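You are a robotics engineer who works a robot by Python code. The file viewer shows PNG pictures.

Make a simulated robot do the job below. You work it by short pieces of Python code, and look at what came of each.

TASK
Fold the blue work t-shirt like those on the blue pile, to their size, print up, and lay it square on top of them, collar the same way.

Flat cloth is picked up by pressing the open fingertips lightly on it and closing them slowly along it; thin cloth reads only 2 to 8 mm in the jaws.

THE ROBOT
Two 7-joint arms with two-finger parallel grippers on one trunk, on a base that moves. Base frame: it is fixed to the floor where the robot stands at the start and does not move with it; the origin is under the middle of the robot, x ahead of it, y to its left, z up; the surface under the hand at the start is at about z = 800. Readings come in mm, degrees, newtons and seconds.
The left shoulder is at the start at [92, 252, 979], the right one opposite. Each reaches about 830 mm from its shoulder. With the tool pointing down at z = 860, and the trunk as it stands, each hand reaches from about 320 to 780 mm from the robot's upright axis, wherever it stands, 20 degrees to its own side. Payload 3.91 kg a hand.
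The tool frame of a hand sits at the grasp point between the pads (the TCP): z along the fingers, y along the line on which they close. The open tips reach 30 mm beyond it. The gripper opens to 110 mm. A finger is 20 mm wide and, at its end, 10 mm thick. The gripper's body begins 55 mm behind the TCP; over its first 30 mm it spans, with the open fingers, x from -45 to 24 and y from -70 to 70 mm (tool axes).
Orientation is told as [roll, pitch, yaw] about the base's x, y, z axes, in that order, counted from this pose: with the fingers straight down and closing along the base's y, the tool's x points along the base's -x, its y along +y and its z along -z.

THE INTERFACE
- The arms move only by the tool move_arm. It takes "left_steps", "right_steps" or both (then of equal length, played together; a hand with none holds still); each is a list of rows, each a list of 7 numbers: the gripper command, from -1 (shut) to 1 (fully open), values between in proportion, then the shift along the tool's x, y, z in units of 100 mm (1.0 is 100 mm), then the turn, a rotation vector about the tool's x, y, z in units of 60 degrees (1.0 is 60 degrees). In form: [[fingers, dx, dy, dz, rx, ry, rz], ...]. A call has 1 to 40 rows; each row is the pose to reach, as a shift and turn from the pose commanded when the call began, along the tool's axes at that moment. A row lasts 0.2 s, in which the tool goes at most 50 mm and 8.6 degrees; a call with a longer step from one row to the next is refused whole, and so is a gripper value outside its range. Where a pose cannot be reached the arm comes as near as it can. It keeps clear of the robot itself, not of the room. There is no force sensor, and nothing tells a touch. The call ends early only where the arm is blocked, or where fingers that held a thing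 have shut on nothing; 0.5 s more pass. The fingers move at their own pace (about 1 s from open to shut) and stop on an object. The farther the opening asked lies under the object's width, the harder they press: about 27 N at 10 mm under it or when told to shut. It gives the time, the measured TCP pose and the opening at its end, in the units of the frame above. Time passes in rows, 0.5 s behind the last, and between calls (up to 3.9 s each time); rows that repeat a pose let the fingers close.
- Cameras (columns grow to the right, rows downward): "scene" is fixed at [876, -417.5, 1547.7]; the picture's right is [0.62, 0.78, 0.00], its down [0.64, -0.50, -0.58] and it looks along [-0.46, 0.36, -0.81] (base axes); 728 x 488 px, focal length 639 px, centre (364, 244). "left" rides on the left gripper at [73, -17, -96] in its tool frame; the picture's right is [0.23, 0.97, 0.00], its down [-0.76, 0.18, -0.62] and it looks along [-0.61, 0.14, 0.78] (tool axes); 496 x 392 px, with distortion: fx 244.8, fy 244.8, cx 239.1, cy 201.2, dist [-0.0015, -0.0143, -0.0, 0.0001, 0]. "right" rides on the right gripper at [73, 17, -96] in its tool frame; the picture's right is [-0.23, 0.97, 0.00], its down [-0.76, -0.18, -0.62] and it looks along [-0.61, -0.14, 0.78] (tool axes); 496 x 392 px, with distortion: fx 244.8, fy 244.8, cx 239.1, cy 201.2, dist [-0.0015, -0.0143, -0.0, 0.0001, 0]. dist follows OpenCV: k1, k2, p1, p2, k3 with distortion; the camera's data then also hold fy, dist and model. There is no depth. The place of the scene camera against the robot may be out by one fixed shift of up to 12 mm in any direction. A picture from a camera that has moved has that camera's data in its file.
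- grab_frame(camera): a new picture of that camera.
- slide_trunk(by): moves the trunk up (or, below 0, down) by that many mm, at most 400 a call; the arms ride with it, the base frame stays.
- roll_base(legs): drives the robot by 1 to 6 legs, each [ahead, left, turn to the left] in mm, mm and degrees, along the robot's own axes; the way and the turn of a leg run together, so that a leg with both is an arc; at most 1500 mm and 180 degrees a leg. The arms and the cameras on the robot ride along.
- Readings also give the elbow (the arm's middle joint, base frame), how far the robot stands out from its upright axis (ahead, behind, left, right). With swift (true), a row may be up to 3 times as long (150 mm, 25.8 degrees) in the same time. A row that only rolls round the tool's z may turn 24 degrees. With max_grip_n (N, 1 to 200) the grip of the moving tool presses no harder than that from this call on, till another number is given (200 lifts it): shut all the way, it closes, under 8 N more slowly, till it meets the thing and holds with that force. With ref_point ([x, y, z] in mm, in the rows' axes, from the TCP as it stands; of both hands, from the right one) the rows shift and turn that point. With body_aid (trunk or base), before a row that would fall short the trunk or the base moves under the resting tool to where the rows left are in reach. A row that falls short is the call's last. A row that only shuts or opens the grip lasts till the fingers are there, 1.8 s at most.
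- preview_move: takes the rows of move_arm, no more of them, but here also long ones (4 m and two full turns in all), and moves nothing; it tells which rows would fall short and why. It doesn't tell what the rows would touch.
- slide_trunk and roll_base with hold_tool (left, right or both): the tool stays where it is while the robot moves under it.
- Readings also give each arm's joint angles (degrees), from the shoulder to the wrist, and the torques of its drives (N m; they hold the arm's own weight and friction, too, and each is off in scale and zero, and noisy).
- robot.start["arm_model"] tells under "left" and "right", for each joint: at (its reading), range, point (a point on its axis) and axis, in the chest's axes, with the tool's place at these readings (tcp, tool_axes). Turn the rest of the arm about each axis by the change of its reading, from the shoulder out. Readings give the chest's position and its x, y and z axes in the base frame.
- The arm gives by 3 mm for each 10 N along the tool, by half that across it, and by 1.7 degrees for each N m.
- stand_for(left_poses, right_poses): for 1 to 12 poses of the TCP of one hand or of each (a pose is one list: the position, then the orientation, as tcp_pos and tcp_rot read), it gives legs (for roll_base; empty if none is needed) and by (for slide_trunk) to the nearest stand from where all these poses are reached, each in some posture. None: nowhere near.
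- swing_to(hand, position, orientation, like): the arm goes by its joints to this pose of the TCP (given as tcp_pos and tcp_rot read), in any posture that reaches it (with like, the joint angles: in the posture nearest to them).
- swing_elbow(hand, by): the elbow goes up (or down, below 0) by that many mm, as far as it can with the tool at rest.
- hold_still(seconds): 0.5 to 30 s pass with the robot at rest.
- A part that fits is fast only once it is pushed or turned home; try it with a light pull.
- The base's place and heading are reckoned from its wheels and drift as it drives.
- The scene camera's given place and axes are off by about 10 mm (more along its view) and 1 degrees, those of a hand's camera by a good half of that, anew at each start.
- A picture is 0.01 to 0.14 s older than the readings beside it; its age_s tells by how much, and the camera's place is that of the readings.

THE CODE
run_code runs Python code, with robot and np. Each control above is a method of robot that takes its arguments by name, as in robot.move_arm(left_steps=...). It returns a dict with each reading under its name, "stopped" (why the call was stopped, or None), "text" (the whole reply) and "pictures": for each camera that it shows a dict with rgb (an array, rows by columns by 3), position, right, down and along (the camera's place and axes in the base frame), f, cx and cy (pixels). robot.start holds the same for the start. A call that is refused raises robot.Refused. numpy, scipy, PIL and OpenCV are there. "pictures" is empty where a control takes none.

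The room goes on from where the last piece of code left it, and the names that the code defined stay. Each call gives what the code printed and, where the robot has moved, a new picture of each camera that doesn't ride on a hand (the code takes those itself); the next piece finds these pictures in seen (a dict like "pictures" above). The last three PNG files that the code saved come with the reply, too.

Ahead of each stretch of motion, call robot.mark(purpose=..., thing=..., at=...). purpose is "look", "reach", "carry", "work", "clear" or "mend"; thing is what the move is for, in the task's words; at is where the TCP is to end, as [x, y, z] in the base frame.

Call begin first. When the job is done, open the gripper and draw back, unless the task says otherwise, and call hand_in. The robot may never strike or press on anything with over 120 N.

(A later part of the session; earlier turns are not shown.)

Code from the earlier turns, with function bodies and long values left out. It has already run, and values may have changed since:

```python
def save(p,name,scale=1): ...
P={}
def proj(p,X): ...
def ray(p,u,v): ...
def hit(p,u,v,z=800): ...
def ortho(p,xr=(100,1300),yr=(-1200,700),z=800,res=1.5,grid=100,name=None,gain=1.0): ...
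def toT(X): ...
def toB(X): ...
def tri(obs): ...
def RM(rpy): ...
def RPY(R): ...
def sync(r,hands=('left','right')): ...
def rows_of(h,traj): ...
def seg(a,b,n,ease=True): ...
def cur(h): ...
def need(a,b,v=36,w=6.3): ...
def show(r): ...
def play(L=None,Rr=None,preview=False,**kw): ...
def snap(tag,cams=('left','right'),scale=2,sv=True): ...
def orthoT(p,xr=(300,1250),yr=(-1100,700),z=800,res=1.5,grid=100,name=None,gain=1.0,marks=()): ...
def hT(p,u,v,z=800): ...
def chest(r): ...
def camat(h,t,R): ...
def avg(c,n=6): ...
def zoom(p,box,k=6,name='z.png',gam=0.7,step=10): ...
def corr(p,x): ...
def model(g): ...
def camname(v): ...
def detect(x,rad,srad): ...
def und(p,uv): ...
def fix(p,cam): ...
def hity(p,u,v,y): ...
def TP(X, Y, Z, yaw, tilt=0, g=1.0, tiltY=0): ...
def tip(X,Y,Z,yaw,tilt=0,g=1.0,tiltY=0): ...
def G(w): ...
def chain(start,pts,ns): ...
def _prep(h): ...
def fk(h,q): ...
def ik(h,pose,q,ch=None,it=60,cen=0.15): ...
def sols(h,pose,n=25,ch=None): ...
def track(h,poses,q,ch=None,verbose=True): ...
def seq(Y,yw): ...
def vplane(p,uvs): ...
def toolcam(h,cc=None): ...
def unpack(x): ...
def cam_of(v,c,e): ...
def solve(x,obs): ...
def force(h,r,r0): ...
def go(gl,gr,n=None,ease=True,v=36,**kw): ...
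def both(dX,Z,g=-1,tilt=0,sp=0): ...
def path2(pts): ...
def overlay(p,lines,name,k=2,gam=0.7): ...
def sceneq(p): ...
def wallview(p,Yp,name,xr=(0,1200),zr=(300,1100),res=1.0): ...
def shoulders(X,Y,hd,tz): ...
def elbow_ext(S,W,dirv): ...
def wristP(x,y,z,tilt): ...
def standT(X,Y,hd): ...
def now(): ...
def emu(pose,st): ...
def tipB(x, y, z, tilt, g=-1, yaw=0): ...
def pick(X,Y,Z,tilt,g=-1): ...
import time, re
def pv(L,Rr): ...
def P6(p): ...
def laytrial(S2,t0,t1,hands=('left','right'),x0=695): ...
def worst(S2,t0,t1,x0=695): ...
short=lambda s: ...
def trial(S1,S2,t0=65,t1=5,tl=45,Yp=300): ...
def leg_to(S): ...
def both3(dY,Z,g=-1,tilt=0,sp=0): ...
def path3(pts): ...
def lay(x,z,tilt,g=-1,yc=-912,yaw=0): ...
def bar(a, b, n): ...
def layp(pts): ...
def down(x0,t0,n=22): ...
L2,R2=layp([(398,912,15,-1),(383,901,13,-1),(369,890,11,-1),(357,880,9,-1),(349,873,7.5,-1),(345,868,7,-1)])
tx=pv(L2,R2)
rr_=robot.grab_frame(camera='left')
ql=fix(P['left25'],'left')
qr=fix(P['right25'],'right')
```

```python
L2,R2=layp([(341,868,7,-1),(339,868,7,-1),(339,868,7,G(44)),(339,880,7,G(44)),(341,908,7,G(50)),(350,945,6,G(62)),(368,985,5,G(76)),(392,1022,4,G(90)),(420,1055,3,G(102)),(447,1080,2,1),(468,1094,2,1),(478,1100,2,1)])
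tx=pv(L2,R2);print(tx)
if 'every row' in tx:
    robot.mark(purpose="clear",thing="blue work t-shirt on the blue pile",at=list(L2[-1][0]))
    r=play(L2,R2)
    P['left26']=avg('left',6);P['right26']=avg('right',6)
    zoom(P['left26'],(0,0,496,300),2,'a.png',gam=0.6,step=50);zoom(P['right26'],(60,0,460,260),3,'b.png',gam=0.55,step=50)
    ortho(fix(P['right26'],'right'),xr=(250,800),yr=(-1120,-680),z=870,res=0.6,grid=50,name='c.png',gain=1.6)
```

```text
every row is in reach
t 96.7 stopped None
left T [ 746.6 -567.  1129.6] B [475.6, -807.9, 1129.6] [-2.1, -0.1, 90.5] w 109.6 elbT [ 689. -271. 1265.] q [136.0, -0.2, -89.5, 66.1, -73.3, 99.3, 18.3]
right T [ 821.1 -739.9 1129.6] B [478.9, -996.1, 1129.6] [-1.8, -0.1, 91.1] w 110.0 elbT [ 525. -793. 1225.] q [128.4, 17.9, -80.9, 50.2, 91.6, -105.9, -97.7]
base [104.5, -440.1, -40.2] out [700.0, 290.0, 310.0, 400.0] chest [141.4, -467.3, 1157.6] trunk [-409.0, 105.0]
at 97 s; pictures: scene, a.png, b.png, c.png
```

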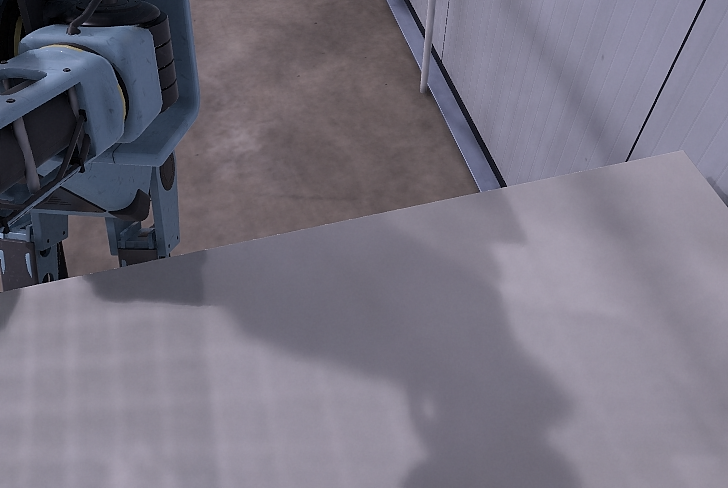

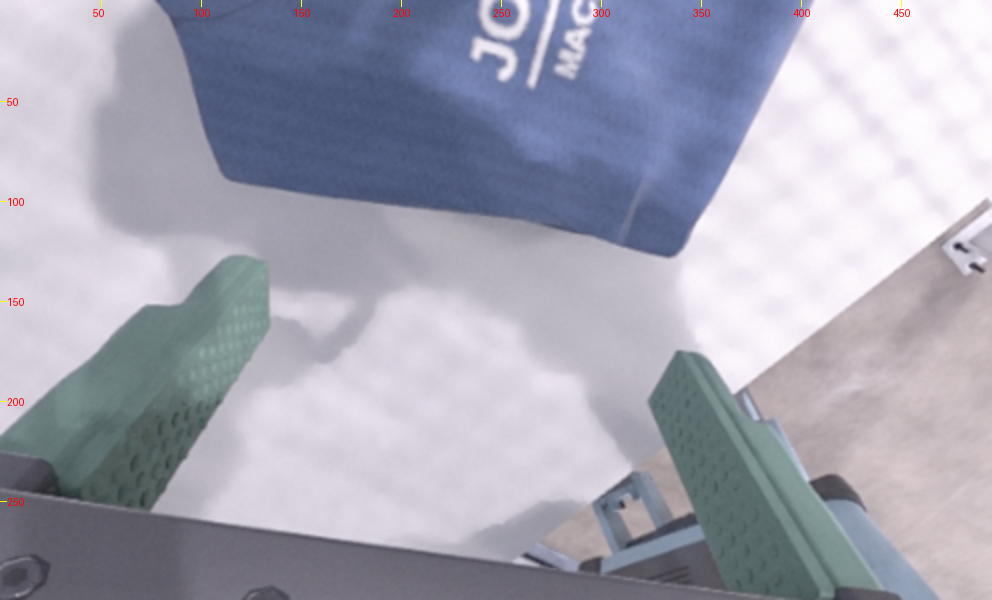

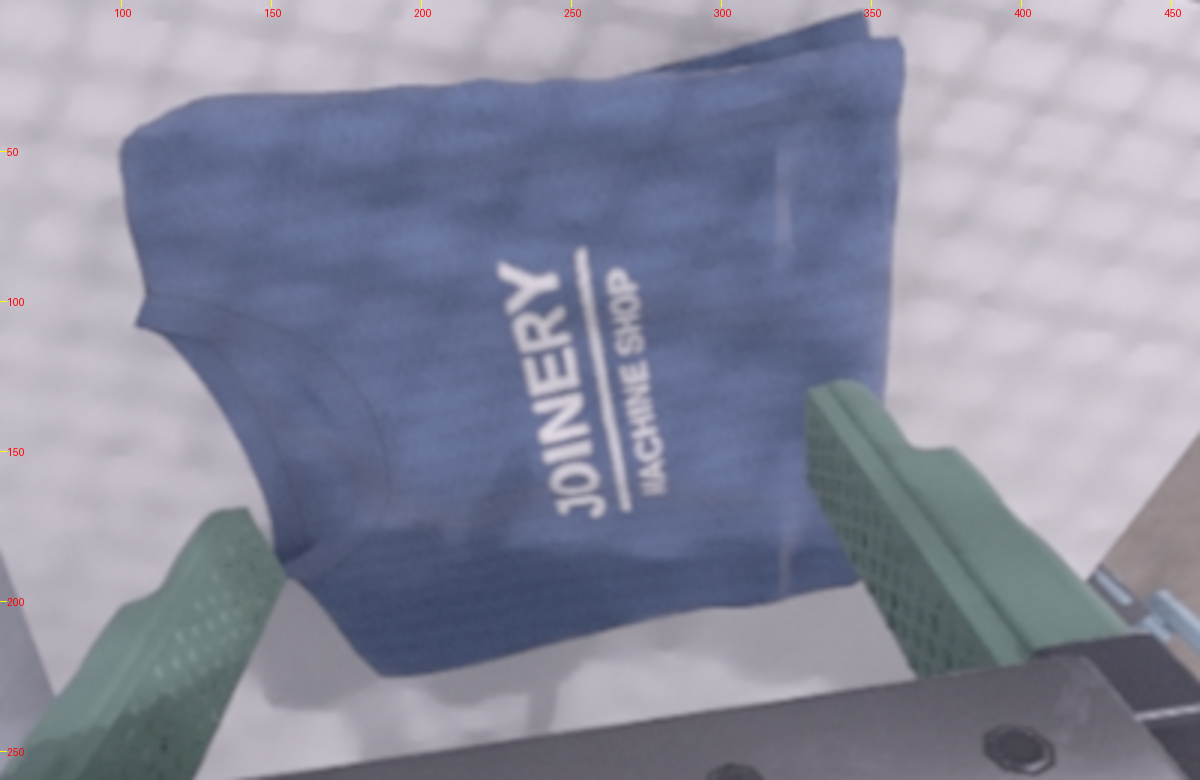

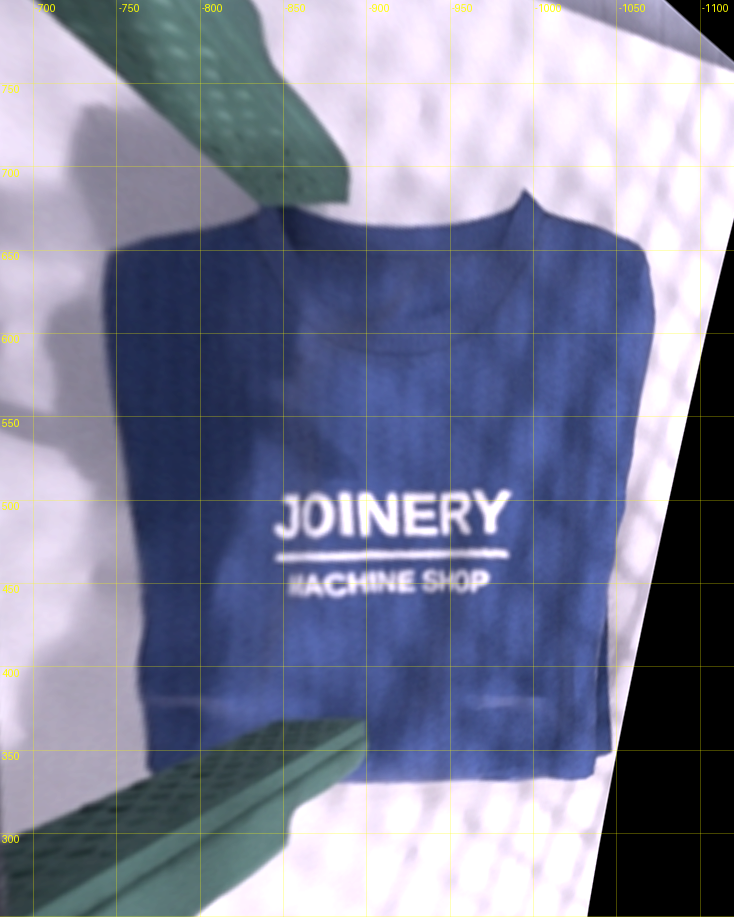

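```python
ql=fix(P['left26'],'left');qr=fix(P['right26'],'right')
for n,a,b in (('L shoulder',(112.5,88.5),(186.5,224)),('rule end',(265,42),(267.5,170)),('J',(252,38),(261,171.5)),('crease mark',(310,121),(321,198.5)),('collar seam',(86,9),(159,194))):
    X,er=tri([(ql,a),(qr,b)]);print(n,X.round(0),np.round(er,1))
for z in (850,860,870,880):
    print(z,'left side L',[hit(ql,*uv,z).round(0)[:2].tolist() for uv in ((113,89),(150,96),(200,103),(250,108),(300,119),(335,128))])
    print(z,'left side R',[hit(qr,*uv,z).round(0)[:2].tolist() for uv in ((187,224),(210,222),(240,215),(280,205),(320,199),(345,194))])
    print(z,'right side R',[hit(qr,*uv,z).round(0)[:2].tolist() for uv in ((100,46),(127,32),(170,30),(220,26),(265,25),(310,21),(357,12))])
ortho(ql,xr=(250,800),yr=(-1120,-680),z=865,res=0.6,grid=50,name='a.png',gain=1.4)
zoom(P['right26'],(85,0,245,130),7,'b.png',gam=0.6);zoom(P['left26'],(60,0,260,130),6,'c.png',gam=0.6)
```

```text
L shoulder [ 645. -749.  870.] [1.8 1.8]
rule end [ 465. -849.  878.] [2.6 2.6]
J [ 478. -849.  877.] [0.2 0.2]
crease mark [ 380. -780.  887.] [3.2 3.2]
collar seam [ 670. -831.  869.] [1.6 1.6]
850 left side L [[652.0, -741.0], [600.0, -744.0], [528.0, -752.0], [456.0, -763.0], [380.0, -767.0], [323.0, -767.0]]
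850 left side R [[657.0, -730.0], [606.0, -727.0], [539.0, -735.0], [455.0, -748.0], [377.0, -749.0], [331.0, -753.0]]
850 right side R [[661.0, -1067.0], [617.0, -1073.0], [561.0, -1063.0], [498.0, -1054.0], [442.0, -1043.0], [387.0, -1036.0], [331.0, -1034.0]]
860 left side L [[647.0, -744.0], [597.0, -747.0], [527.0, -755.0], [457.0, -766.0], [383.0, -770.0], [328.0, -770.0]]
860 left side R [[652.0, -739.0], [602.0, -736.0], [536.0, -744.0], [455.0, -756.0], [379.0, -757.0], [334.0, -761.0]]
860 right side R [[655.0, -1067.0], [613.0, -1073.0], [559.0, -1063.0], [497.0, -1054.0], [442.0, -1044.0], [389.0, -1037.0], [335.0, -1035.0]]
870 left side L [[643.0, -748.0], [594.0, -751.0], [526.0, -759.0], [458.0, -769.0], [386.0, -773.0], [332.0, -773.0]]
870 left side R [[646.0, -748.0], [598.0, -745.0], [534.0, -753.0], [455.0, -765.0], [382.0, -766.0], [338.0, -769.0]]
870 right side R [[650.0, -1067.0], [609.0, -1073.0], [556.0, -1063.0], [495.0, -1055.0], [443.0, -1045.0], [391.0, -1038.0], [338.0, -1036.0]]
880 left side L [[638.0, -752.0], [591.0, -755.0], [525.0, -762.0], [459.0, -773.0], [389.0, -776.0], [337.0, -776.0]]
880 left side R [[641.0, -757.0], [594.0, -754.0], [532.0, -762.0], [455.0, -773.0], [384.0, -774.0], [341.0, -778.0]]
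880 right side R [[644.0, -1067.0], [604.0, -1073.0], [553.0, -1063.0], [494.0, -1055.0], [443.0, -1045.0], [393.0, -1039.0], [341.0, -1037.0]]
at 97 s; pictures: a.png, b.png, c.png
```

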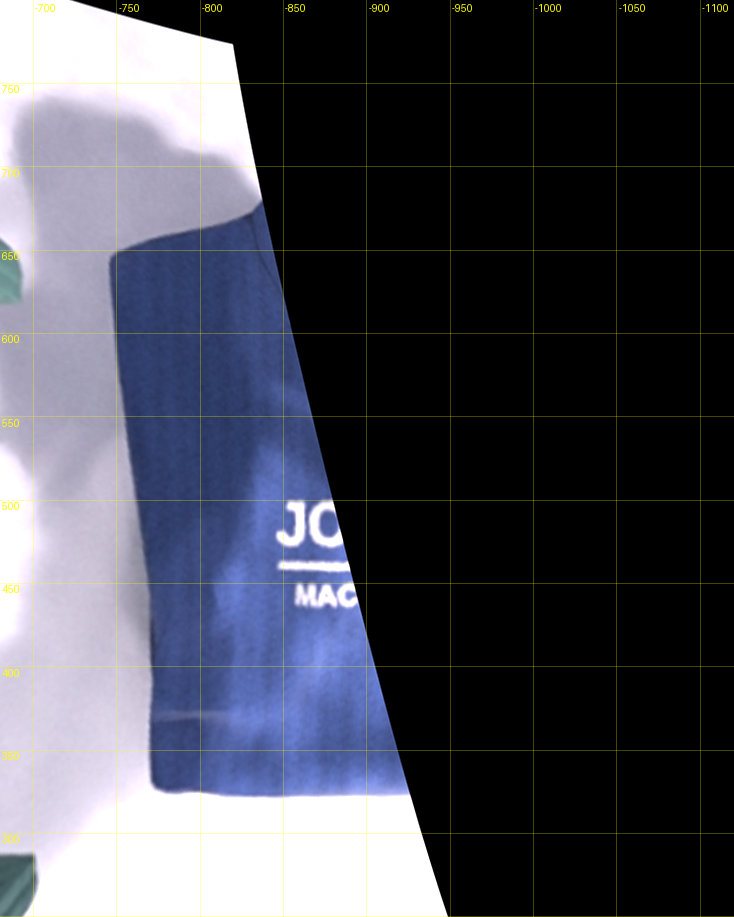

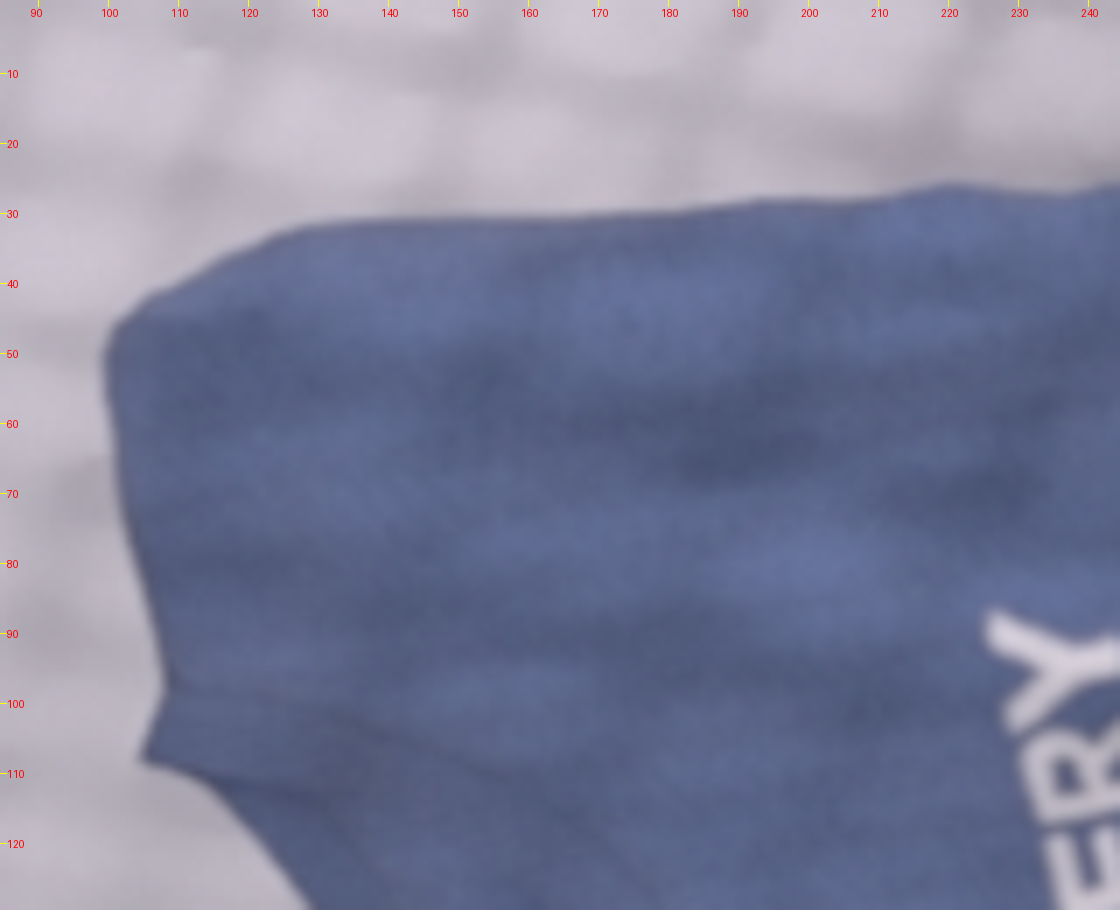

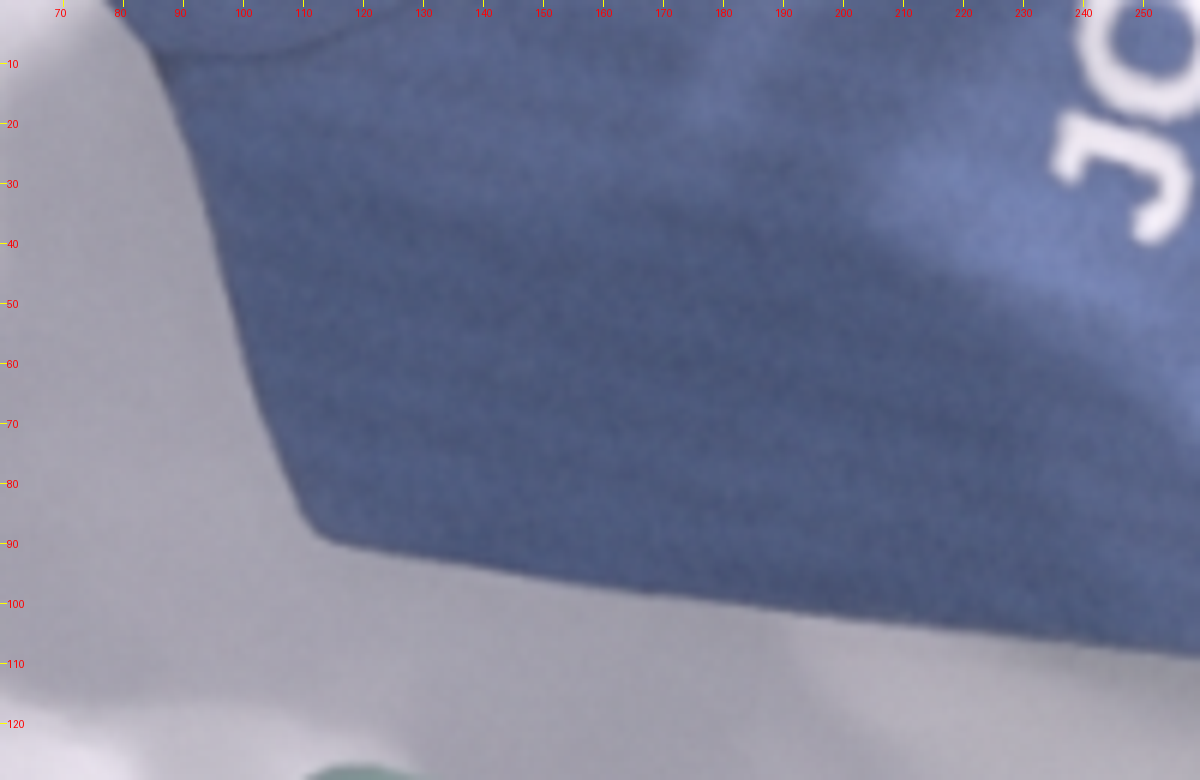

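```python
import shutil,os,importlib.util
print([ (t,shutil.which(t)) for t in ('gcc','cc','g++','clang')],os.cpu_count())
print([(m,importlib.util.find_spec(m) is not None) for m in ('numba','cffi','matplotlib')])
import scipy;print(np.__version__,scipy.__version__)
```

```text
[('gcc', None), ('cc', None), ('g++', None), ('clang', None)] 2
[('numba', False), ('cffi', False), ('matplotlib', False)]
2.3.5 1.16.1
at 97 s; pictures: none, as the robot has not moved
```

```python
src=r'''
import numpy as np, scipy.sparse as sp, cv2
from scipy.spatial import cKDTree
from PIL import Image, ImageDraw
H=15.
half=[(0,0),(247,0),(247,414),(294,393),(382,533),(209,640),(95,681),(78,695),(45,678),(0,674)]
poly=np.array(half+[(-a,b) for a,b in half[-2:0:-1]],np.float32)
def build():
    us=np.arange(-26,27)*H;vs=np.arange(0,48)*H;idx={};quads=[]
    for i in range(len(us)-1):
        for j in range(len(vs)-1):
            if cv2.pointPolygonTest(poly,(float(us[i]+H/2),float(vs[j]+H/2)),True)>0.6:
                quads.append((i,j,[idx.setdefault(k,len(idx)) for k in ((i,j),(i+1,j),(i+1,j+1),(i,j+1))]))
    U=np.array([(us[i],vs[j]) for i,j in idx]);T=[]
    for i,j,(a,b,c,d) in quads: T+=[(a,b,c),(a,c,d)] if (i+j)%2 else [(a,b,d),(b,c,d)]
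    cols=[]
    for di,dj,k in ((1,0,1.),(0,1,1.),(1,1,.25),(1,-1,.25)):
        for par in (0,1):
            E=np.array([(a,idx[(i+di,j+dj)]) for (i,j),a in idx.items() if (i+di,j+dj) in idx and (i if di else j)%2==par])
            cols.append((E[:,0].copy(),E[:,1].copy(),H*np.hypot(di,dj),k))
    r=[];c=[];v=[];n=0
    for (i,j),a in idx.items():
        for di,dj in ((1,0),(0,1)):
            if (i+di,j+dj) in idx and (i-di,j-dj) in idx: r+=[n]*3;c+=[idx[(i-di,j-dj)],a,idx[(i+di,j+dj)]];v+=[1,-2,1];n+=1
    for i,j,q in quads: r+=[n]*4;c+=q;v+=[1.2,-1.2,1.2,-1.2];n+=1
    B=sp.csr_matrix((v,(r,c)),shape=(n,len(U)))
    return U,np.array(T),cols,(B.T@B).tocsr()
U,T,COLS,KB=build();N=len(U);UC=U[T].mean(1)
def cross(a,b): return np.stack([a[:,1]*b[:,2]-a[:,2]*b[:,1],a[:,2]*b[:,0]-a[:,0]*b[:,2],a[:,0]*b[:,1]-a[:,1]*b[:,0]],1)
def dot(a,b): return np.einsum('ij,ij->i',a,b)
def bary(p,a,b,c):
    e1=b-a;e2=c-a;d=p-a;n=cross(e1,e2);nn=dot(n,n)+1e-9
    w2=dot(cross(e1,d),n)/nn;w1=dot(cross(d,e2),n)/nn;n=n/np.sqrt(nn)[:,None]
    return np.stack([1-w1-w2,w1,w2],1),n,dot(d,n)
class Sim:
    def __init__(s,X,c=15.,mu=.8,mut=.5,th=3.,box=None):
        s.X=X.copy();s.V=np.zeros_like(X);s.c=c;s.mu=mu;s.mut=mut;s.th=th;s.box=box;s.pins=[];s.k=0;s.dt=.002;s.keys=np.zeros(0,int);s.sg=np.zeros(0);s.caps=[]
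    def broad(s):
        X=s.X;m=cKDTree(X).sparse_distance_matrix(cKDTree(X[T].mean(1)),17,output_type='ndarray');p,t=m['i'],m['j']
        ok=np.abs(U[p]-UC[t]).max(1)>1.4*H;p,t=p[ok],t[ok]
        w,n,d=bary(X[p],*X[T[t].T]);ok=(w.min(1)>-.25)&(np.abs(d)<s.th+5);p,t,d=p[ok],t[ok],d[ok]
        key=p*10000+t;o=np.argsort(key);key,p,t,d=key[o],p[o],t[o],d[o];sg=np.where(d>=0,1.,-1.)
        if len(s.keys):
            i=np.clip(np.searchsorted(s.keys,key),0,len(s.keys)-1);same=(s.keys[i]==key)&s.ins[i]&(np.abs(d)<2);sg[same]=s.sg[i[same]]
        s.keys,s.sg,s.p,s.t=key,sg,p,T[t];s.ins=np.zeros(len(key),bool)
    def step(s,tg):
        if s.k%5==0: s.broad()
        s.k+=1;dt=s.dt;X0=s.X;V=s.V
        V=V*(1-5*dt)-dt*(9810*s.c**3/H**4)*(KB@X0);V[:,2]-=9810*dt
        X=X0+V*dt;W=np.ones(N)
        for (ids,off),g in zip(s.pins,tg): X[ids]=g+off;W[ids]=0
        for it in range(2):
            for a,b,L,k in (COLS if it==0 else COLS[:4]):
                d=X[b]-X[a];l=np.sqrt(dot(d,d));wa=W[a];wb=W[b];d*=(k*(1-L/l)/(wa+wb+1e-9))[:,None];X[a]+=d*wa[:,None];X[b]-=d*wb[:,None]
        if len(s.p):
            w,n,d=bary(X[s.p],*X[s.t.T]);s.ins=w.min(1)>-.05;pen=s.th-d*s.sg;ok=s.ins&(pen>0)&(pen<2*s.th)
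            p,t,w,n,pen=s.p[ok],s.t[ok],w[ok],n[ok]*s.sg[ok,None],np.minimum(pen[ok],.5)
            D=X-X0;rel=D[p]-np.einsum('ij,ijk->ik',w,D[t]);rel-=n*dot(rel,n)[:,None];lr=np.sqrt(dot(rel,rel))+1e-9
            cr=(n*pen[:,None]-rel*np.minimum(1,s.mu*pen/lr)[:,None])/(1+dot(w,w))[:,None]*.4
            ii=np.concatenate([p,t.ravel()]);cc=np.concatenate([cr,(-w[:,:,None]*cr[:,None,:]).reshape(-1,3)])
            for k in range(3): X[:,k]+=np.bincount(ii,cc[:,k],N)*W
        sd=X[:,2]-799.;n=np.zeros((N,3));n[:,2]=1
        if s.box is not None:
            c,hw=s.box;q=X-c;e=np.abs(q)-(hw-8);ep=np.maximum(e,0);l=np.sqrt(dot(ep,ep))+1e-9;sb=l-8-1;m=sb<sd
            sd=np.where(m,sb,sd);n[m]=(ep*np.sign(q)/l[:,None])[m]
        s.push(X,X0,W,sd,n,s.mut,0)
        for (a,b,r,mu,dv) in s.caps:
            ab=b-a;t=np.clip((X-a)@ab/(ab@ab),0,1);q=X-a-t[:,None]*ab;l=np.sqrt(dot(q,q))+1e-9;s.push(X,X0,W,l-r,q/l[:,None],mu,dv)
        s.V=(X-X0)/dt;s.X=X
    def push(s,X,X0,W,sd,n,mu,dv):
        m=(sd<0)&(W>0);pen=-sd[m];n=n[m];rel=X[m]-X0[m]-dv;rel-=n*dot(rel,n)[:,None];lr=np.sqrt(dot(rel,rel))+1e-9
        X[m]+=n*pen[:,None]-rel*np.minimum(1,mu*pen/lr)[:,None]
    def hold(s,ids): g=s.X[ids].mean(0);s.pins.append((ids,s.X[ids]-g));return g
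    def run(s,goals,dur):
        st=[s.X[i].mean(0) for i,o in s.pins];n=int(dur/s.dt)
        for k in range(1,n+1): s.step([a+(np.array(b,float)-a)*k/n for a,b in zip(st,goals)])
def strip(wl=143,wr=131):
    X=np.zeros((N,3));u,v=U.T;X[:,0]=v
    for i in range(N):
        w,sg,z0=(wl,1,800) if u[i]>=0 else (wr,-1,805);a=abs(u[i]);top=816;r=(top-z0)/2;a0=w-np.pi*r/2
        if a<=a0: y,z=a,top
        elif a<=a0+np.pi*r: th=(a-a0)/r;y,z=a0+r*np.sin(th),top-r+r*np.cos(th)
        else: y,z=a0-(a-a0-np.pi*r),z0
        X[i,1]=sg*y;X[i,2]=z
    return X
def draw(X,view='top',rng=((280,730),(-1110,-700)),k=.9,box=None):
    (x0,x1),(y0,y1)=rng;I=Image.new('RGB',(int((y1-y0)*k),int((x1-x0)*k)),(225,225,225));D=ImageDraw.Draw(I)
    dep=X[:,2] if view=='top' else -X[:,2];P=np.stack([(y1-X[:,1])*k,(x1-X[:,0])*k],1)
    n=cross(X[T[:,1]]-X[T[:,0]],X[T[:,2]]-X[T[:,0]]);n/=np.linalg.norm(n,axis=1)[:,None];sh=.35+.65*np.abs(n@np.array([.3,.5,.81]))
    for t in np.argsort(dep[T].mean(1)):
        col=np.array((90,130,240) if UC[t,1]>330 and abs(UC[t,0])<135 else (240,150,80) if UC[t,1]>330 else (110,200,120))*sh[t]
        D.polygon([tuple(p) for p in P[T[t]]],fill=tuple(int(c) for c in col))
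    if box is not None:
        c,hw=box;D.rectangle([(y1-c[1]-hw[1])*k,(x1-c[0]-hw[0])*k,(y1-c[1]+hw[1])*k,(x1-c[0]+hw[0])*k],outline=(255,0,0))
    return I
def sect(X,xs,yr=(-1110,-700),zr=(835,915),k=.9):
    I=Image.new('RGB',(int((yr[1]-yr[0])*k),int((zr[1]-zr[0])*k)*len(xs)),'white');D=ImageDraw.Draw(I);hh=int((zr[1]-zr[0])*k)
    for j,x in enumerate(xs):
        d=X[T,0]-x;D.text((0,j*hh),str(x),fill='black')
        for t in np.where((d.min(1)<0)&(d.max(1)>0))[0]:
            q=[X[T[t,a]]+(X[T[t,b]]-X[T[t,a]])*d[t,a]/(d[t,a]-d[t,b]) for a,b in ((0,1),(1,2),(2,0)) if d[t,a]*d[t,b]<0]
            if len(q)==2: D.line([((yr[1]-p[1])*k,j*hh+(zr[1]-p[2])*k) for p in q],fill=(0,0,255) if UC[t,1]>330 and abs(UC[t,0])<135 else (230,100,0) if UC[t,1]>330 else (0,150,0))
    return I
def panel(X,box):
    a=draw(X,box=box);b=sect(X,(630,590,530,460));I=Image.new('RGB',(a.width,a.height+b.height));I.paste(a,(0,0));I.paste(b,(0,a.height));return I
def row(ims,name):
    I=Image.new('RGB',(sum(i.width for i in ims),max(i.height for i in ims)));x=0
    for i in ims: I.paste(i,(x,0));x+=i.width
    I.save(name)
'''
open('cs.py','w').write(src)
CS={};exec(src,CS)
import copy
BOX=(np.array([492,-901,824.]),np.array([167,137,26.]))
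def op3(c,mu=.8):
    X=CS['strip']();X[:,1]+=-907;X[:,0]+=230;S=CS['Sim'](X,c=c,mu=mu);S.run([],0.4);U_=CS['U']
    gs=[S.hold(np.where((np.abs(U_[:,1]-330)<1)&(np.abs(S.X[:,1]-y)<12))[0]) for y in (-807,-995)]
    mv=lambda x,z,d:S.run([(x,g_[1],z) for g_ in gs],d)
    mv(680,950,.8);mv(730,1205,1.1);mv(730,1205,.5);S.hang=S.X.copy();S.box=BOX
    mv(519-20,1015,1.2);mv(411-20,921,.7);mv(330,868,.6);S.pins=[];S.run([],0.5);return S
t_=time.time();S15=op3(15.);print(time.time()-t_,CS['N'])
def rep(X):
    o=[]
    for a in (340,400,460,520,580,620):
        m=(X[:,0]>a)&(X[:,0]<a+40);o.append((a+20,int(X[m,1].max()),int(X[m,1].min())))
    return o,'x',X[:,0].min().round(),X[:,0].max().round(),'zmax',X[:,2].max().round(),'zmin',X[:,2].min().round()
print(rep(S15.X))
Hh=S15.hang;Xh=np.stack([Hh[:,2]-520,Hh[:,1],-Hh[:,0]],1)
CS['row']([CS['panel'](S15.X,BOX),CS['draw'](Xh),CS['draw'](Hh,'bot',((600,860),(-1110,-700)))],'a.png')
```

```text
12.813693284988403 1688
([(360, -767, -1045), (420, -757, -1050), (480, -758, -1057), (540, -754, -1058), (600, -744, -1062), (640, -741, -1065)], 'x', np.float64(339.0), np.float64(680.0), 'zmax', np.float64(876.0), 'zmin', np.float64(817.0))
at 97 s; pictures: a.png
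```

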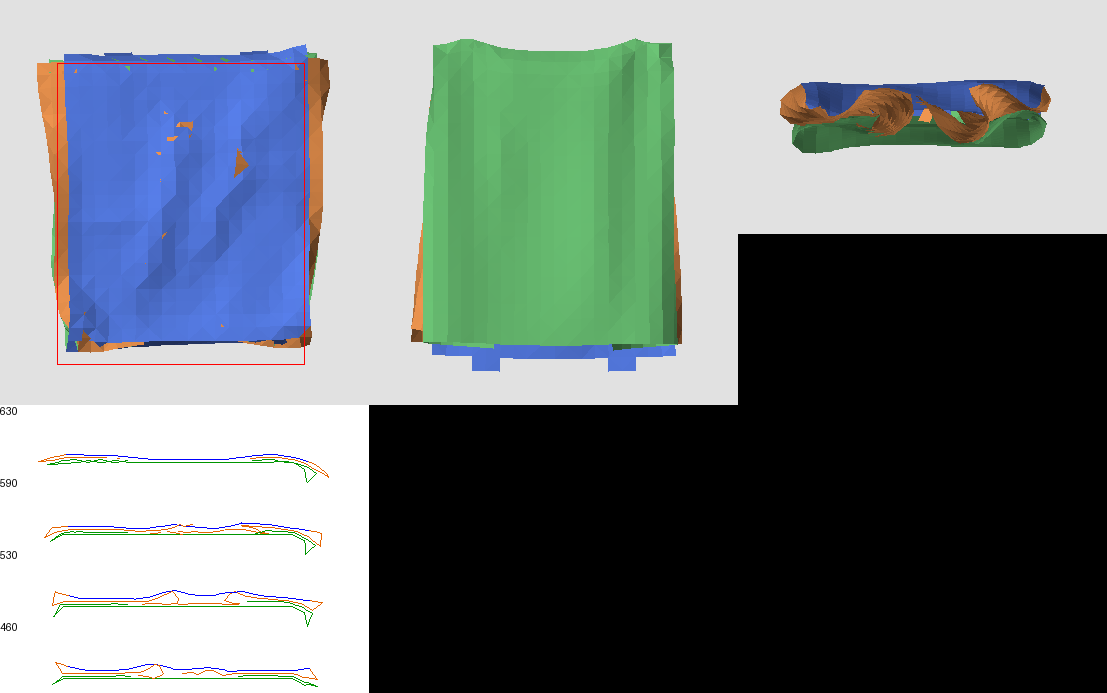

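```python
U_=CS['U']
def topids(S,x,y,layers='top',r=12):
    d=np.hypot(S.X[:,0]-x,S.X[:,1]-y);up=U_[:,1]>330
    near=np.where((d<r+8)&up)[0];top=near[np.abs(U_[near,0])<np.abs(U_[near,0]).min()+40]
    i=top[d[top].argmin()];ids=np.where(np.abs(U_-U_[i]).max(1)<16)[0];ids=ids[np.argsort(d[ids])[:3]]
    if layers=='up': ids=np.union1d(ids,np.where((d<r)&up)[0])
    if layers=='all': ids=np.union1d(ids,np.where(d<r)[0])
    return ids
def mend(S0,hold,path,layers='top',snapk=()):
    S=copy.deepcopy(S0);g_=S.hold(topids(S,*hold,layers));sn=[];prev=np.zeros(3)
    for j,p in enumerate(path):
        p=np.array(p,float);S.run([g_+p],max(.2,np.linalg.norm(p-prev)/220));prev=p
        if j in snapk: sn.append(S.X.copy())
    S.pins=[];S.run([],0.5);return S,sn
def arc(d,h,L=300): return (-(L-np.sqrt(L*L-d*d-h*h))-5,d,h)
ims=[]
for name,path in (('h150 d80',[arc(40,90),arc(80,150),arc(85,50),arc(70,25),(0,10,6)]),('h200 d110',[arc(50,110),arc(110,200),arc(115,90),arc(90,40),(0,10,6)]),('h90 d90',[arc(40,60),arc(100,90),arc(110,25),(0,10,8)])):
    S,sn=mend(S15,(645,-1015),path);print(name,rep(S.X));ims.append(CS['panel'](S.X,BOX))
CS['row'](ims,'a.png')
```

```text
h150 d80 ([(360, -772, -1043), (420, -759, -1057), (480, -756, -1058), (540, -748, -1057), (600, -742, -1057), (640, -740, -1051)], 'x', np.float64(341.0), np.float64(678.0), 'zmax', np.float64(876.0), 'zmin', np.float64(815.0))
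h200 d110 ([(360, -768, -1042), (420, -754, -1052), (480, -750, -1060), (540, -744, -1060), (600, -740, -1056), (640, -744, -1051)], 'x', np.float64(339.0), np.float64(674.0), 'zmax', np.float64(893.0), 'zmin', np.float64(826.0))
h90 d90 ([(360, -769, -1049), (420, -755, -1052), (480, -751, -1056), (540, -749, -1057), (600, -746, -1053), (640, -742, -1052)], 'x', np.float64(339.0), np.float64(678.0), 'zmax', np.float64(889.0), 'zmin', np.float64(817.0))
at 97 s; pictures: a.png
```

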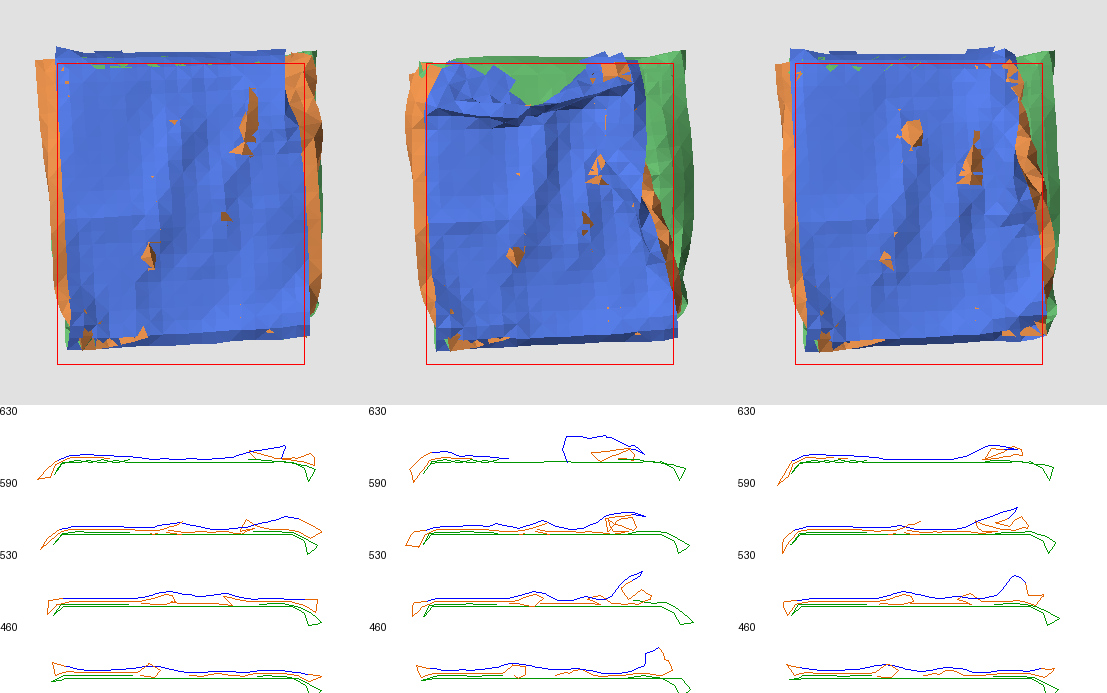

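```python
SS={15:S15}
for c__ in (21,27):
    SS[c__]=op3(float(c__));print(c__,rep(SS[c__].X))
CS['row']([CS['panel'](SS[21].X,BOX),CS['panel'](SS[27].X,BOX)],'a.png')
CS['row']([CS['draw'](SS[k].hang,'bot',((600,860),(-1110,-700))) for k in SS],'b.png')
def mend2(S0,holds,path,layers='all'):
    S=copy.deepcopy(S0);gs=[S.hold(topids(S,*h_,layers)) for h_ in holds];prev=np.zeros((len(holds),3));S.sn=[]
    for p in path:
        p=np.array(p,float).reshape(-1,3)*np.ones((len(holds),1));S.run([g_+q_ for g_,q_ in zip(gs,p)],max(.25,np.linalg.norm(p-prev,axis=1).max()/200));prev=p;S.sn.append(S.X.copy())
    S.pins=[];S.run([],0.5);return S
ims=[]
for name,path in (('h100',[(-20,6,100),(-20,6,100),(0,6,3)]),('h180',[(-20,6,100),(-65,6,180),(-65,6,180),(-20,6,100),(0,6,3)])):
    S=mend2(SS[21],[(640,-817),(640,-997)],path);print(name,rep(S.X));ims.append(CS['panel'](S.X,BOX))
ims.append(CS['draw'](S.sn[2],box=BOX))
CS['row'](ims,'c.png')
```

```text
21 ([(360, -759, -1042), (420, -752, -1055), (480, -742, -1062), (540, -736, -1066), (600, -735, -1066), (640, -737, -1065)], 'x', np.float64(334.0), np.float64(680.0), 'zmax', np.float64(876.0), 'zmin', np.float64(799.0))
27 ([(360, -756, -1037), (420, -746, -1043), (480, -732, -1058), (540, -730, -1071), (600, -726, -1071), (640, -726, -1072)], 'x', np.float64(336.0), np.float64(685.0), 'zmax', np.float64(885.0), 'zmin', np.float64(802.0))
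h100 ([(360, -762, -1040), (420, -749, -1050), (480, -739, -1059), (540, -734, -1065), (600, -733, -1066), (640, -736, -1064)], 'x', np.float64(351.0), np.float64(685.0), 'zmax', np.float64(879.0), 'zmin', np.float64(799.0))
h180 ([(360, -843, -1009), (420, -754, -1044), (480, -743, -1053), (540, -739, -1066), (600, -732, -1071), (640, -733, -1074)], 'x', np.float64(378.0), np.float64(705.0), 'zmax', np.float64(876.0), 'zmin', np.float64(799.0))
at 97 s; pictures: a.png, b.png, c.png
```

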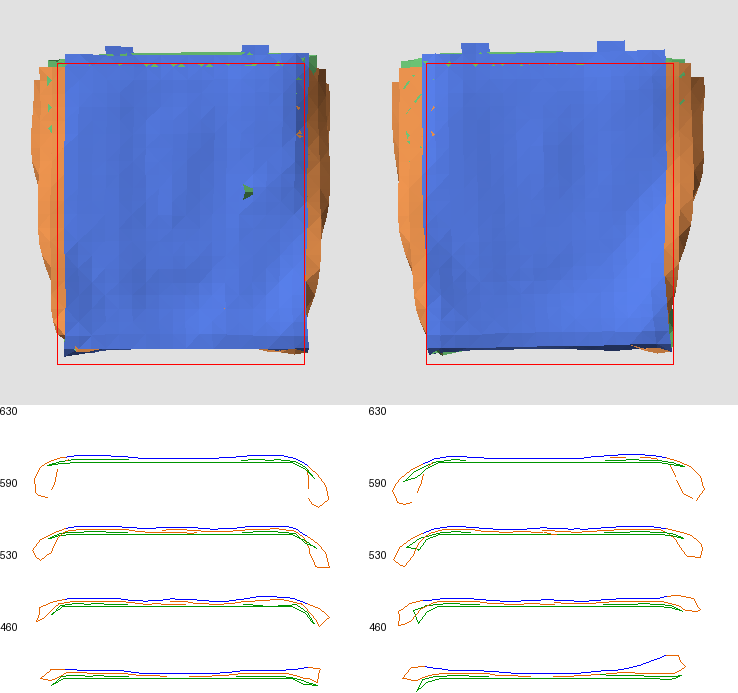

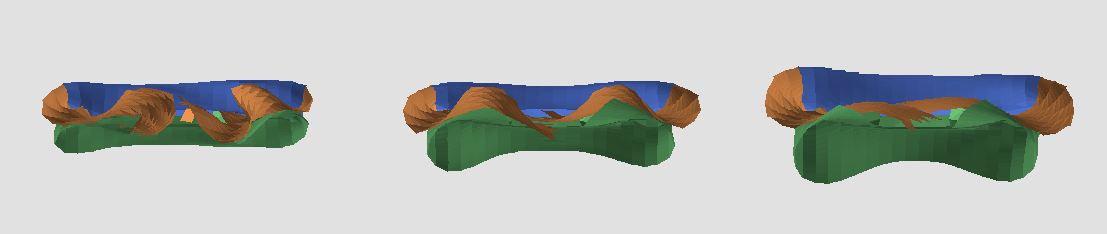

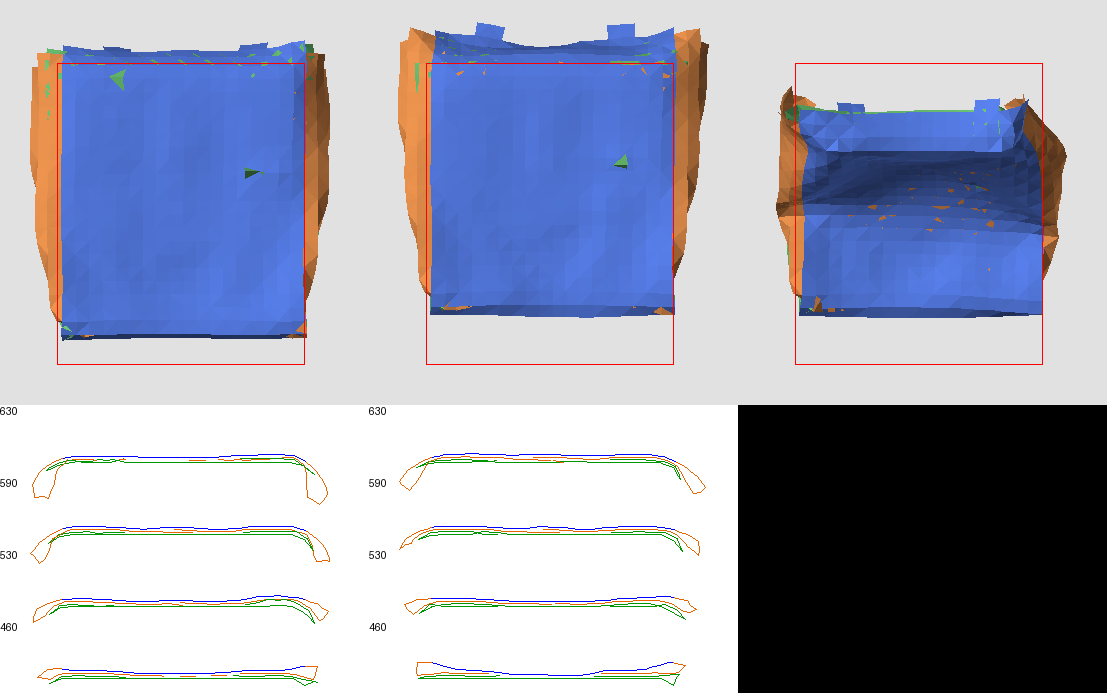

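```python
def op3(c,mu=.8,wl=141,wr=131,yo=-6):
    X=CS['strip'](wl,wr);X[:,1]+=-907;X[:,0]+=230;S=CS['Sim'](X,c=c,mu=mu,th=2.6);S.run([],0.4)
    gs=[S.hold(np.where((np.abs(U_[:,1]-330)<1)&(np.abs(S.X[:,1]-y)<12))[0]) for y in (-807,-995)]
    mv=lambda x,z,d,dy=0:S.run([(x,g_[1]+dy,z) for g_ in gs],d)
    mv(680,950,.8,yo);mv(730,1205,1.1,yo);mv(730,1205,.5,yo);S.hang=S.X.copy();S.box=BOX
    mv(519-20,1015,1.2,yo);mv(411-20,921,.7,yo/2);mv(325,868,.6,3);S.pins=[];S.run([],0.5);return S
def rep(X):
    up=U_[:,1]>330;f=lambda m:(int(X[m,1].max()),int(X[m,1].min()))
    return 'W',int(np.ptp(X[:,1])),'W2%',int(np.diff(np.percentile(X[:,1],[2,98]))[0]),'up',f(up),'low',f(~up),'x',int(X[:,0].min()),int(X[:,0].max()),'z',int(X[:,2].min()),int(X[:,2].max())
B17=op3(17.);print(rep(B17.X))
def pushm(S0,xs,path,mu=1.0):
    S=copy.deepcopy(S0);prev=np.array(path[0],float)
    for p in path[1:]:
        p=np.array(p,float);n=int(max(.2,np.linalg.norm(p-prev)/120)/S.dt)
        for k in range(1,n+1):
            q=prev+(p-prev)*k/n;S.caps=[(np.array([x,q[0],q[1]+10]),np.array([x,q[0],q[1]+90]),10.,mu,np.array([0,*(p-prev)/n])) for x in xs];S.step([])
        prev=p
    S.caps=[];S.run([],.5);return S
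ims=[CS['panel'](B17.X,BOX)]
S=pushm(B17,(520,615),[(-1095,835),(-1048,835),(-1044,850),(-1030,853),(-1045,858),(-1090,880)]);print('push',rep(S.X));ims.append(CS['panel'](S.X,BOX))
S=mend2(B17,[(600,-1020)],[(0,10,25),(0,32,20),(0,32,2)]);print('shift',rep(S.X));ims.append(CS['panel'](S.X,BOX))
CS['row'](ims,'a.png');ims=[]
S=mend2(B17,[(610,-1020)],[arc(30,60),arc(90,70),arc(100,22),(0,12,14)]);print('stack zigzag',rep(S.X));ims.append(CS['panel'](S.X,BOX))
S,_=mend(B17,(640,-1020),[arc(40,60),arc(90,80),arc(100,22),(0,0,8)]);print('top zigzag',rep(S.X));ims.append(CS['panel'](S.X,BOX))
S,_=mend(B17,(590,-1020),[arc(40,60),arc(90,80),arc(100,22),(0,0,8)]);print('top zigzag 590',rep(S.X));ims.append(CS['panel'](S.X,BOX))
CS['row'](ims,'b.png')
```

```text
('W', 329, 'W2%', 295, 'up', (-743, -1072), 'low', (-746, -1054), 'x', 327, 674, 'z', 799, 873)
push ('W', 330, 'W2%', 296, 'up', (-743, -1073), 'low', (-746, -1054), 'x', 326, 675, 'z', 799, 873)
shift ('W', 319, 'W2%', 293, 'up', (-741, -1061), 'low', (-748, -1042), 'x', 330, 676, 'z', 799, 872)
stack zigzag ('W', 306, 'W2%', 287, 'up', (-740, -1047), 'low', (-748, -1039), 'x', 332, 675, 'z', 808, 880)
top zigzag ('W', 329, 'W2%', 297, 'up', (-742, -1071), 'low', (-747, -1053), 'x', 329, 674, 'z', 799, 872)
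top zigzag 590 ('W', 312, 'W2%', 289, 'up', (-742, -1053), 'low', (-747, -1054), 'x', 329, 678, 'z', 810, 884)
at 97 s; pictures: a.png, b.png
```

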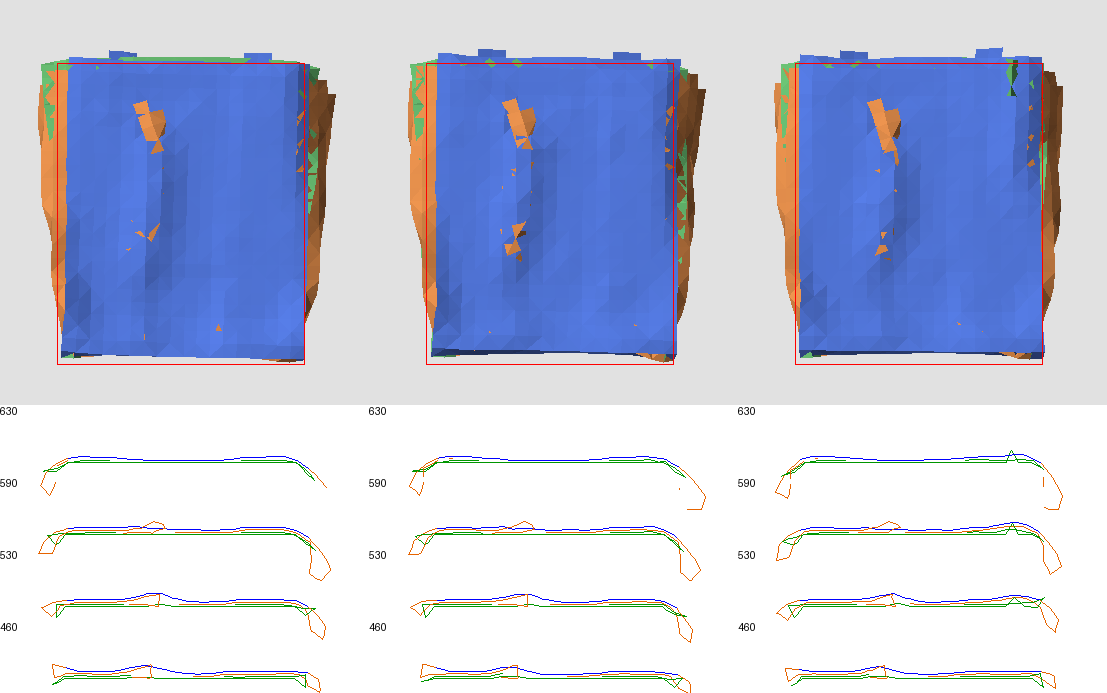

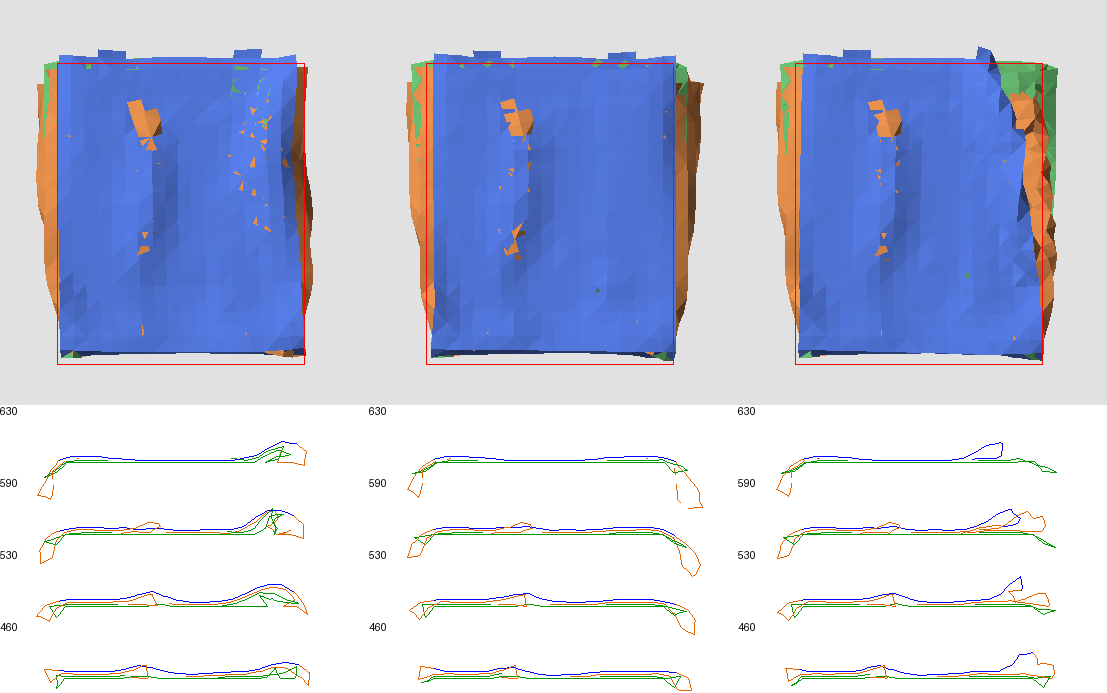

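```python
def realmend(S0,x,yc,sg,path,w=40):
    # sg=+1: right side (inward is +y). path in fingertip offsets (dx, inward, dz)
    S=copy.deepcopy(S0);X=S.X;z0=857.
    ys=[yc-sg*w/2,yc+sg*w/2]
    ids=[np.where((np.abs(X[:,0]-x)<12)&(np.abs(X[:,1]-y)<8.5))[0] for y in ys]
    g0_=[S.hold(i) for i in ids]
    def goto(a,b,dur,pinned=True):
        n=int(dur/S.dt)
        for k in range(1,n+1):
            q=a+(b-a)*k/n;dv=(b-a)/n
            S.caps=[(q[j]+[dx,(2*j-1)*sg*4,9],q[j]+[dx,(2*j-1)*sg*8,80],6.,.3,dv[j]) for j in (0,1) for dx in (-6,6)]
            S.step([g0_[j]+q[j]-F0[j]+[0,0,min(1,(S.k-k0)/100)*(z0-g0_[j][2])] for j in (0,1)] if pinned else [])
    F0=np.array([[x,ys[0],z0],[x,ys[1],z0]]);k0=S.k
    S.V[:,2]+=300*((np.abs(X[:,0]-x)<40)&(np.abs(X[:,1]-yc)<12))
    F1=F0.copy();F1[0,1]=ys[1]-sg*12
    goto(F0,F1,.4);a=F1;S.sn=[]
    for p in path:
        b=F1+np.array([p[0],sg*p[1],p[2]]);goto(a,b,max(.2,np.linalg.norm(b[0]-a[0])/200));a=b;S.sn.append(S.X.copy())
    S.pins=[];b=a+np.array([[0,-sg*18,3],[0,sg*8,3]]);goto(a,b,.2,False);goto(b,b+[0,0,70],.3,False);S.caps=[];S.run([],.4);return S
def arc(d,h,L=280): return (-(L-np.sqrt(L*L-d*d-h*h)),d,h)
BS={17:B17,15:S15,21:SS[21]}
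ims=[]
for k in BS:
    S=realmend(BS[k],600,-1015,1,[arc(25,55),arc(70,70),arc(80,22),(0,0,16)]);print(k,rep(BS[k].X),'->',rep(S.X));ims.append(CS['panel'](S.X,BOX))
CS['row'](ims,'a.png')
CS['row']([CS['sect'](q_,(630,600,560,520,460),zr=(795,960),yr=(-1100,-850),k=1.1) for q_ in S.sn],'b.png')
```

```text
17 ('W', 329, 'W2%', 295, 'up', (-743, -1072), 'low', (-746, -1054), 'x', 327, 674, 'z', 799, 873) -> ('W', 325, 'W2%', 293, 'up', (-740, -1066), 'low', (-748, -1039), 'x', 333, 675, 'z', 807, 872)
15 ('W', 324, 'W2%', 290, 'up', (-741, -1065), 'low', (-752, -1052), 'x', 338, 680, 'z', 817, 876) -> ('W', 320, 'W2%', 286, 'up', (-733, -1050), 'low', (-754, -1053), 'x', 341, 684, 'z', 814, 879)
21 ('W', 330, 'W2%', 301, 'up', (-735, -1066), 'low', (-752, -1052), 'x', 334, 679, 'z', 799, 875) -> ('W', 329, 'W2%', 308, 'up', (-735, -1064), 'low', (-750, -1053), 'x', 337, 683, 'z', 799, 879)
at 97 s; pictures: a.png, b.png
```

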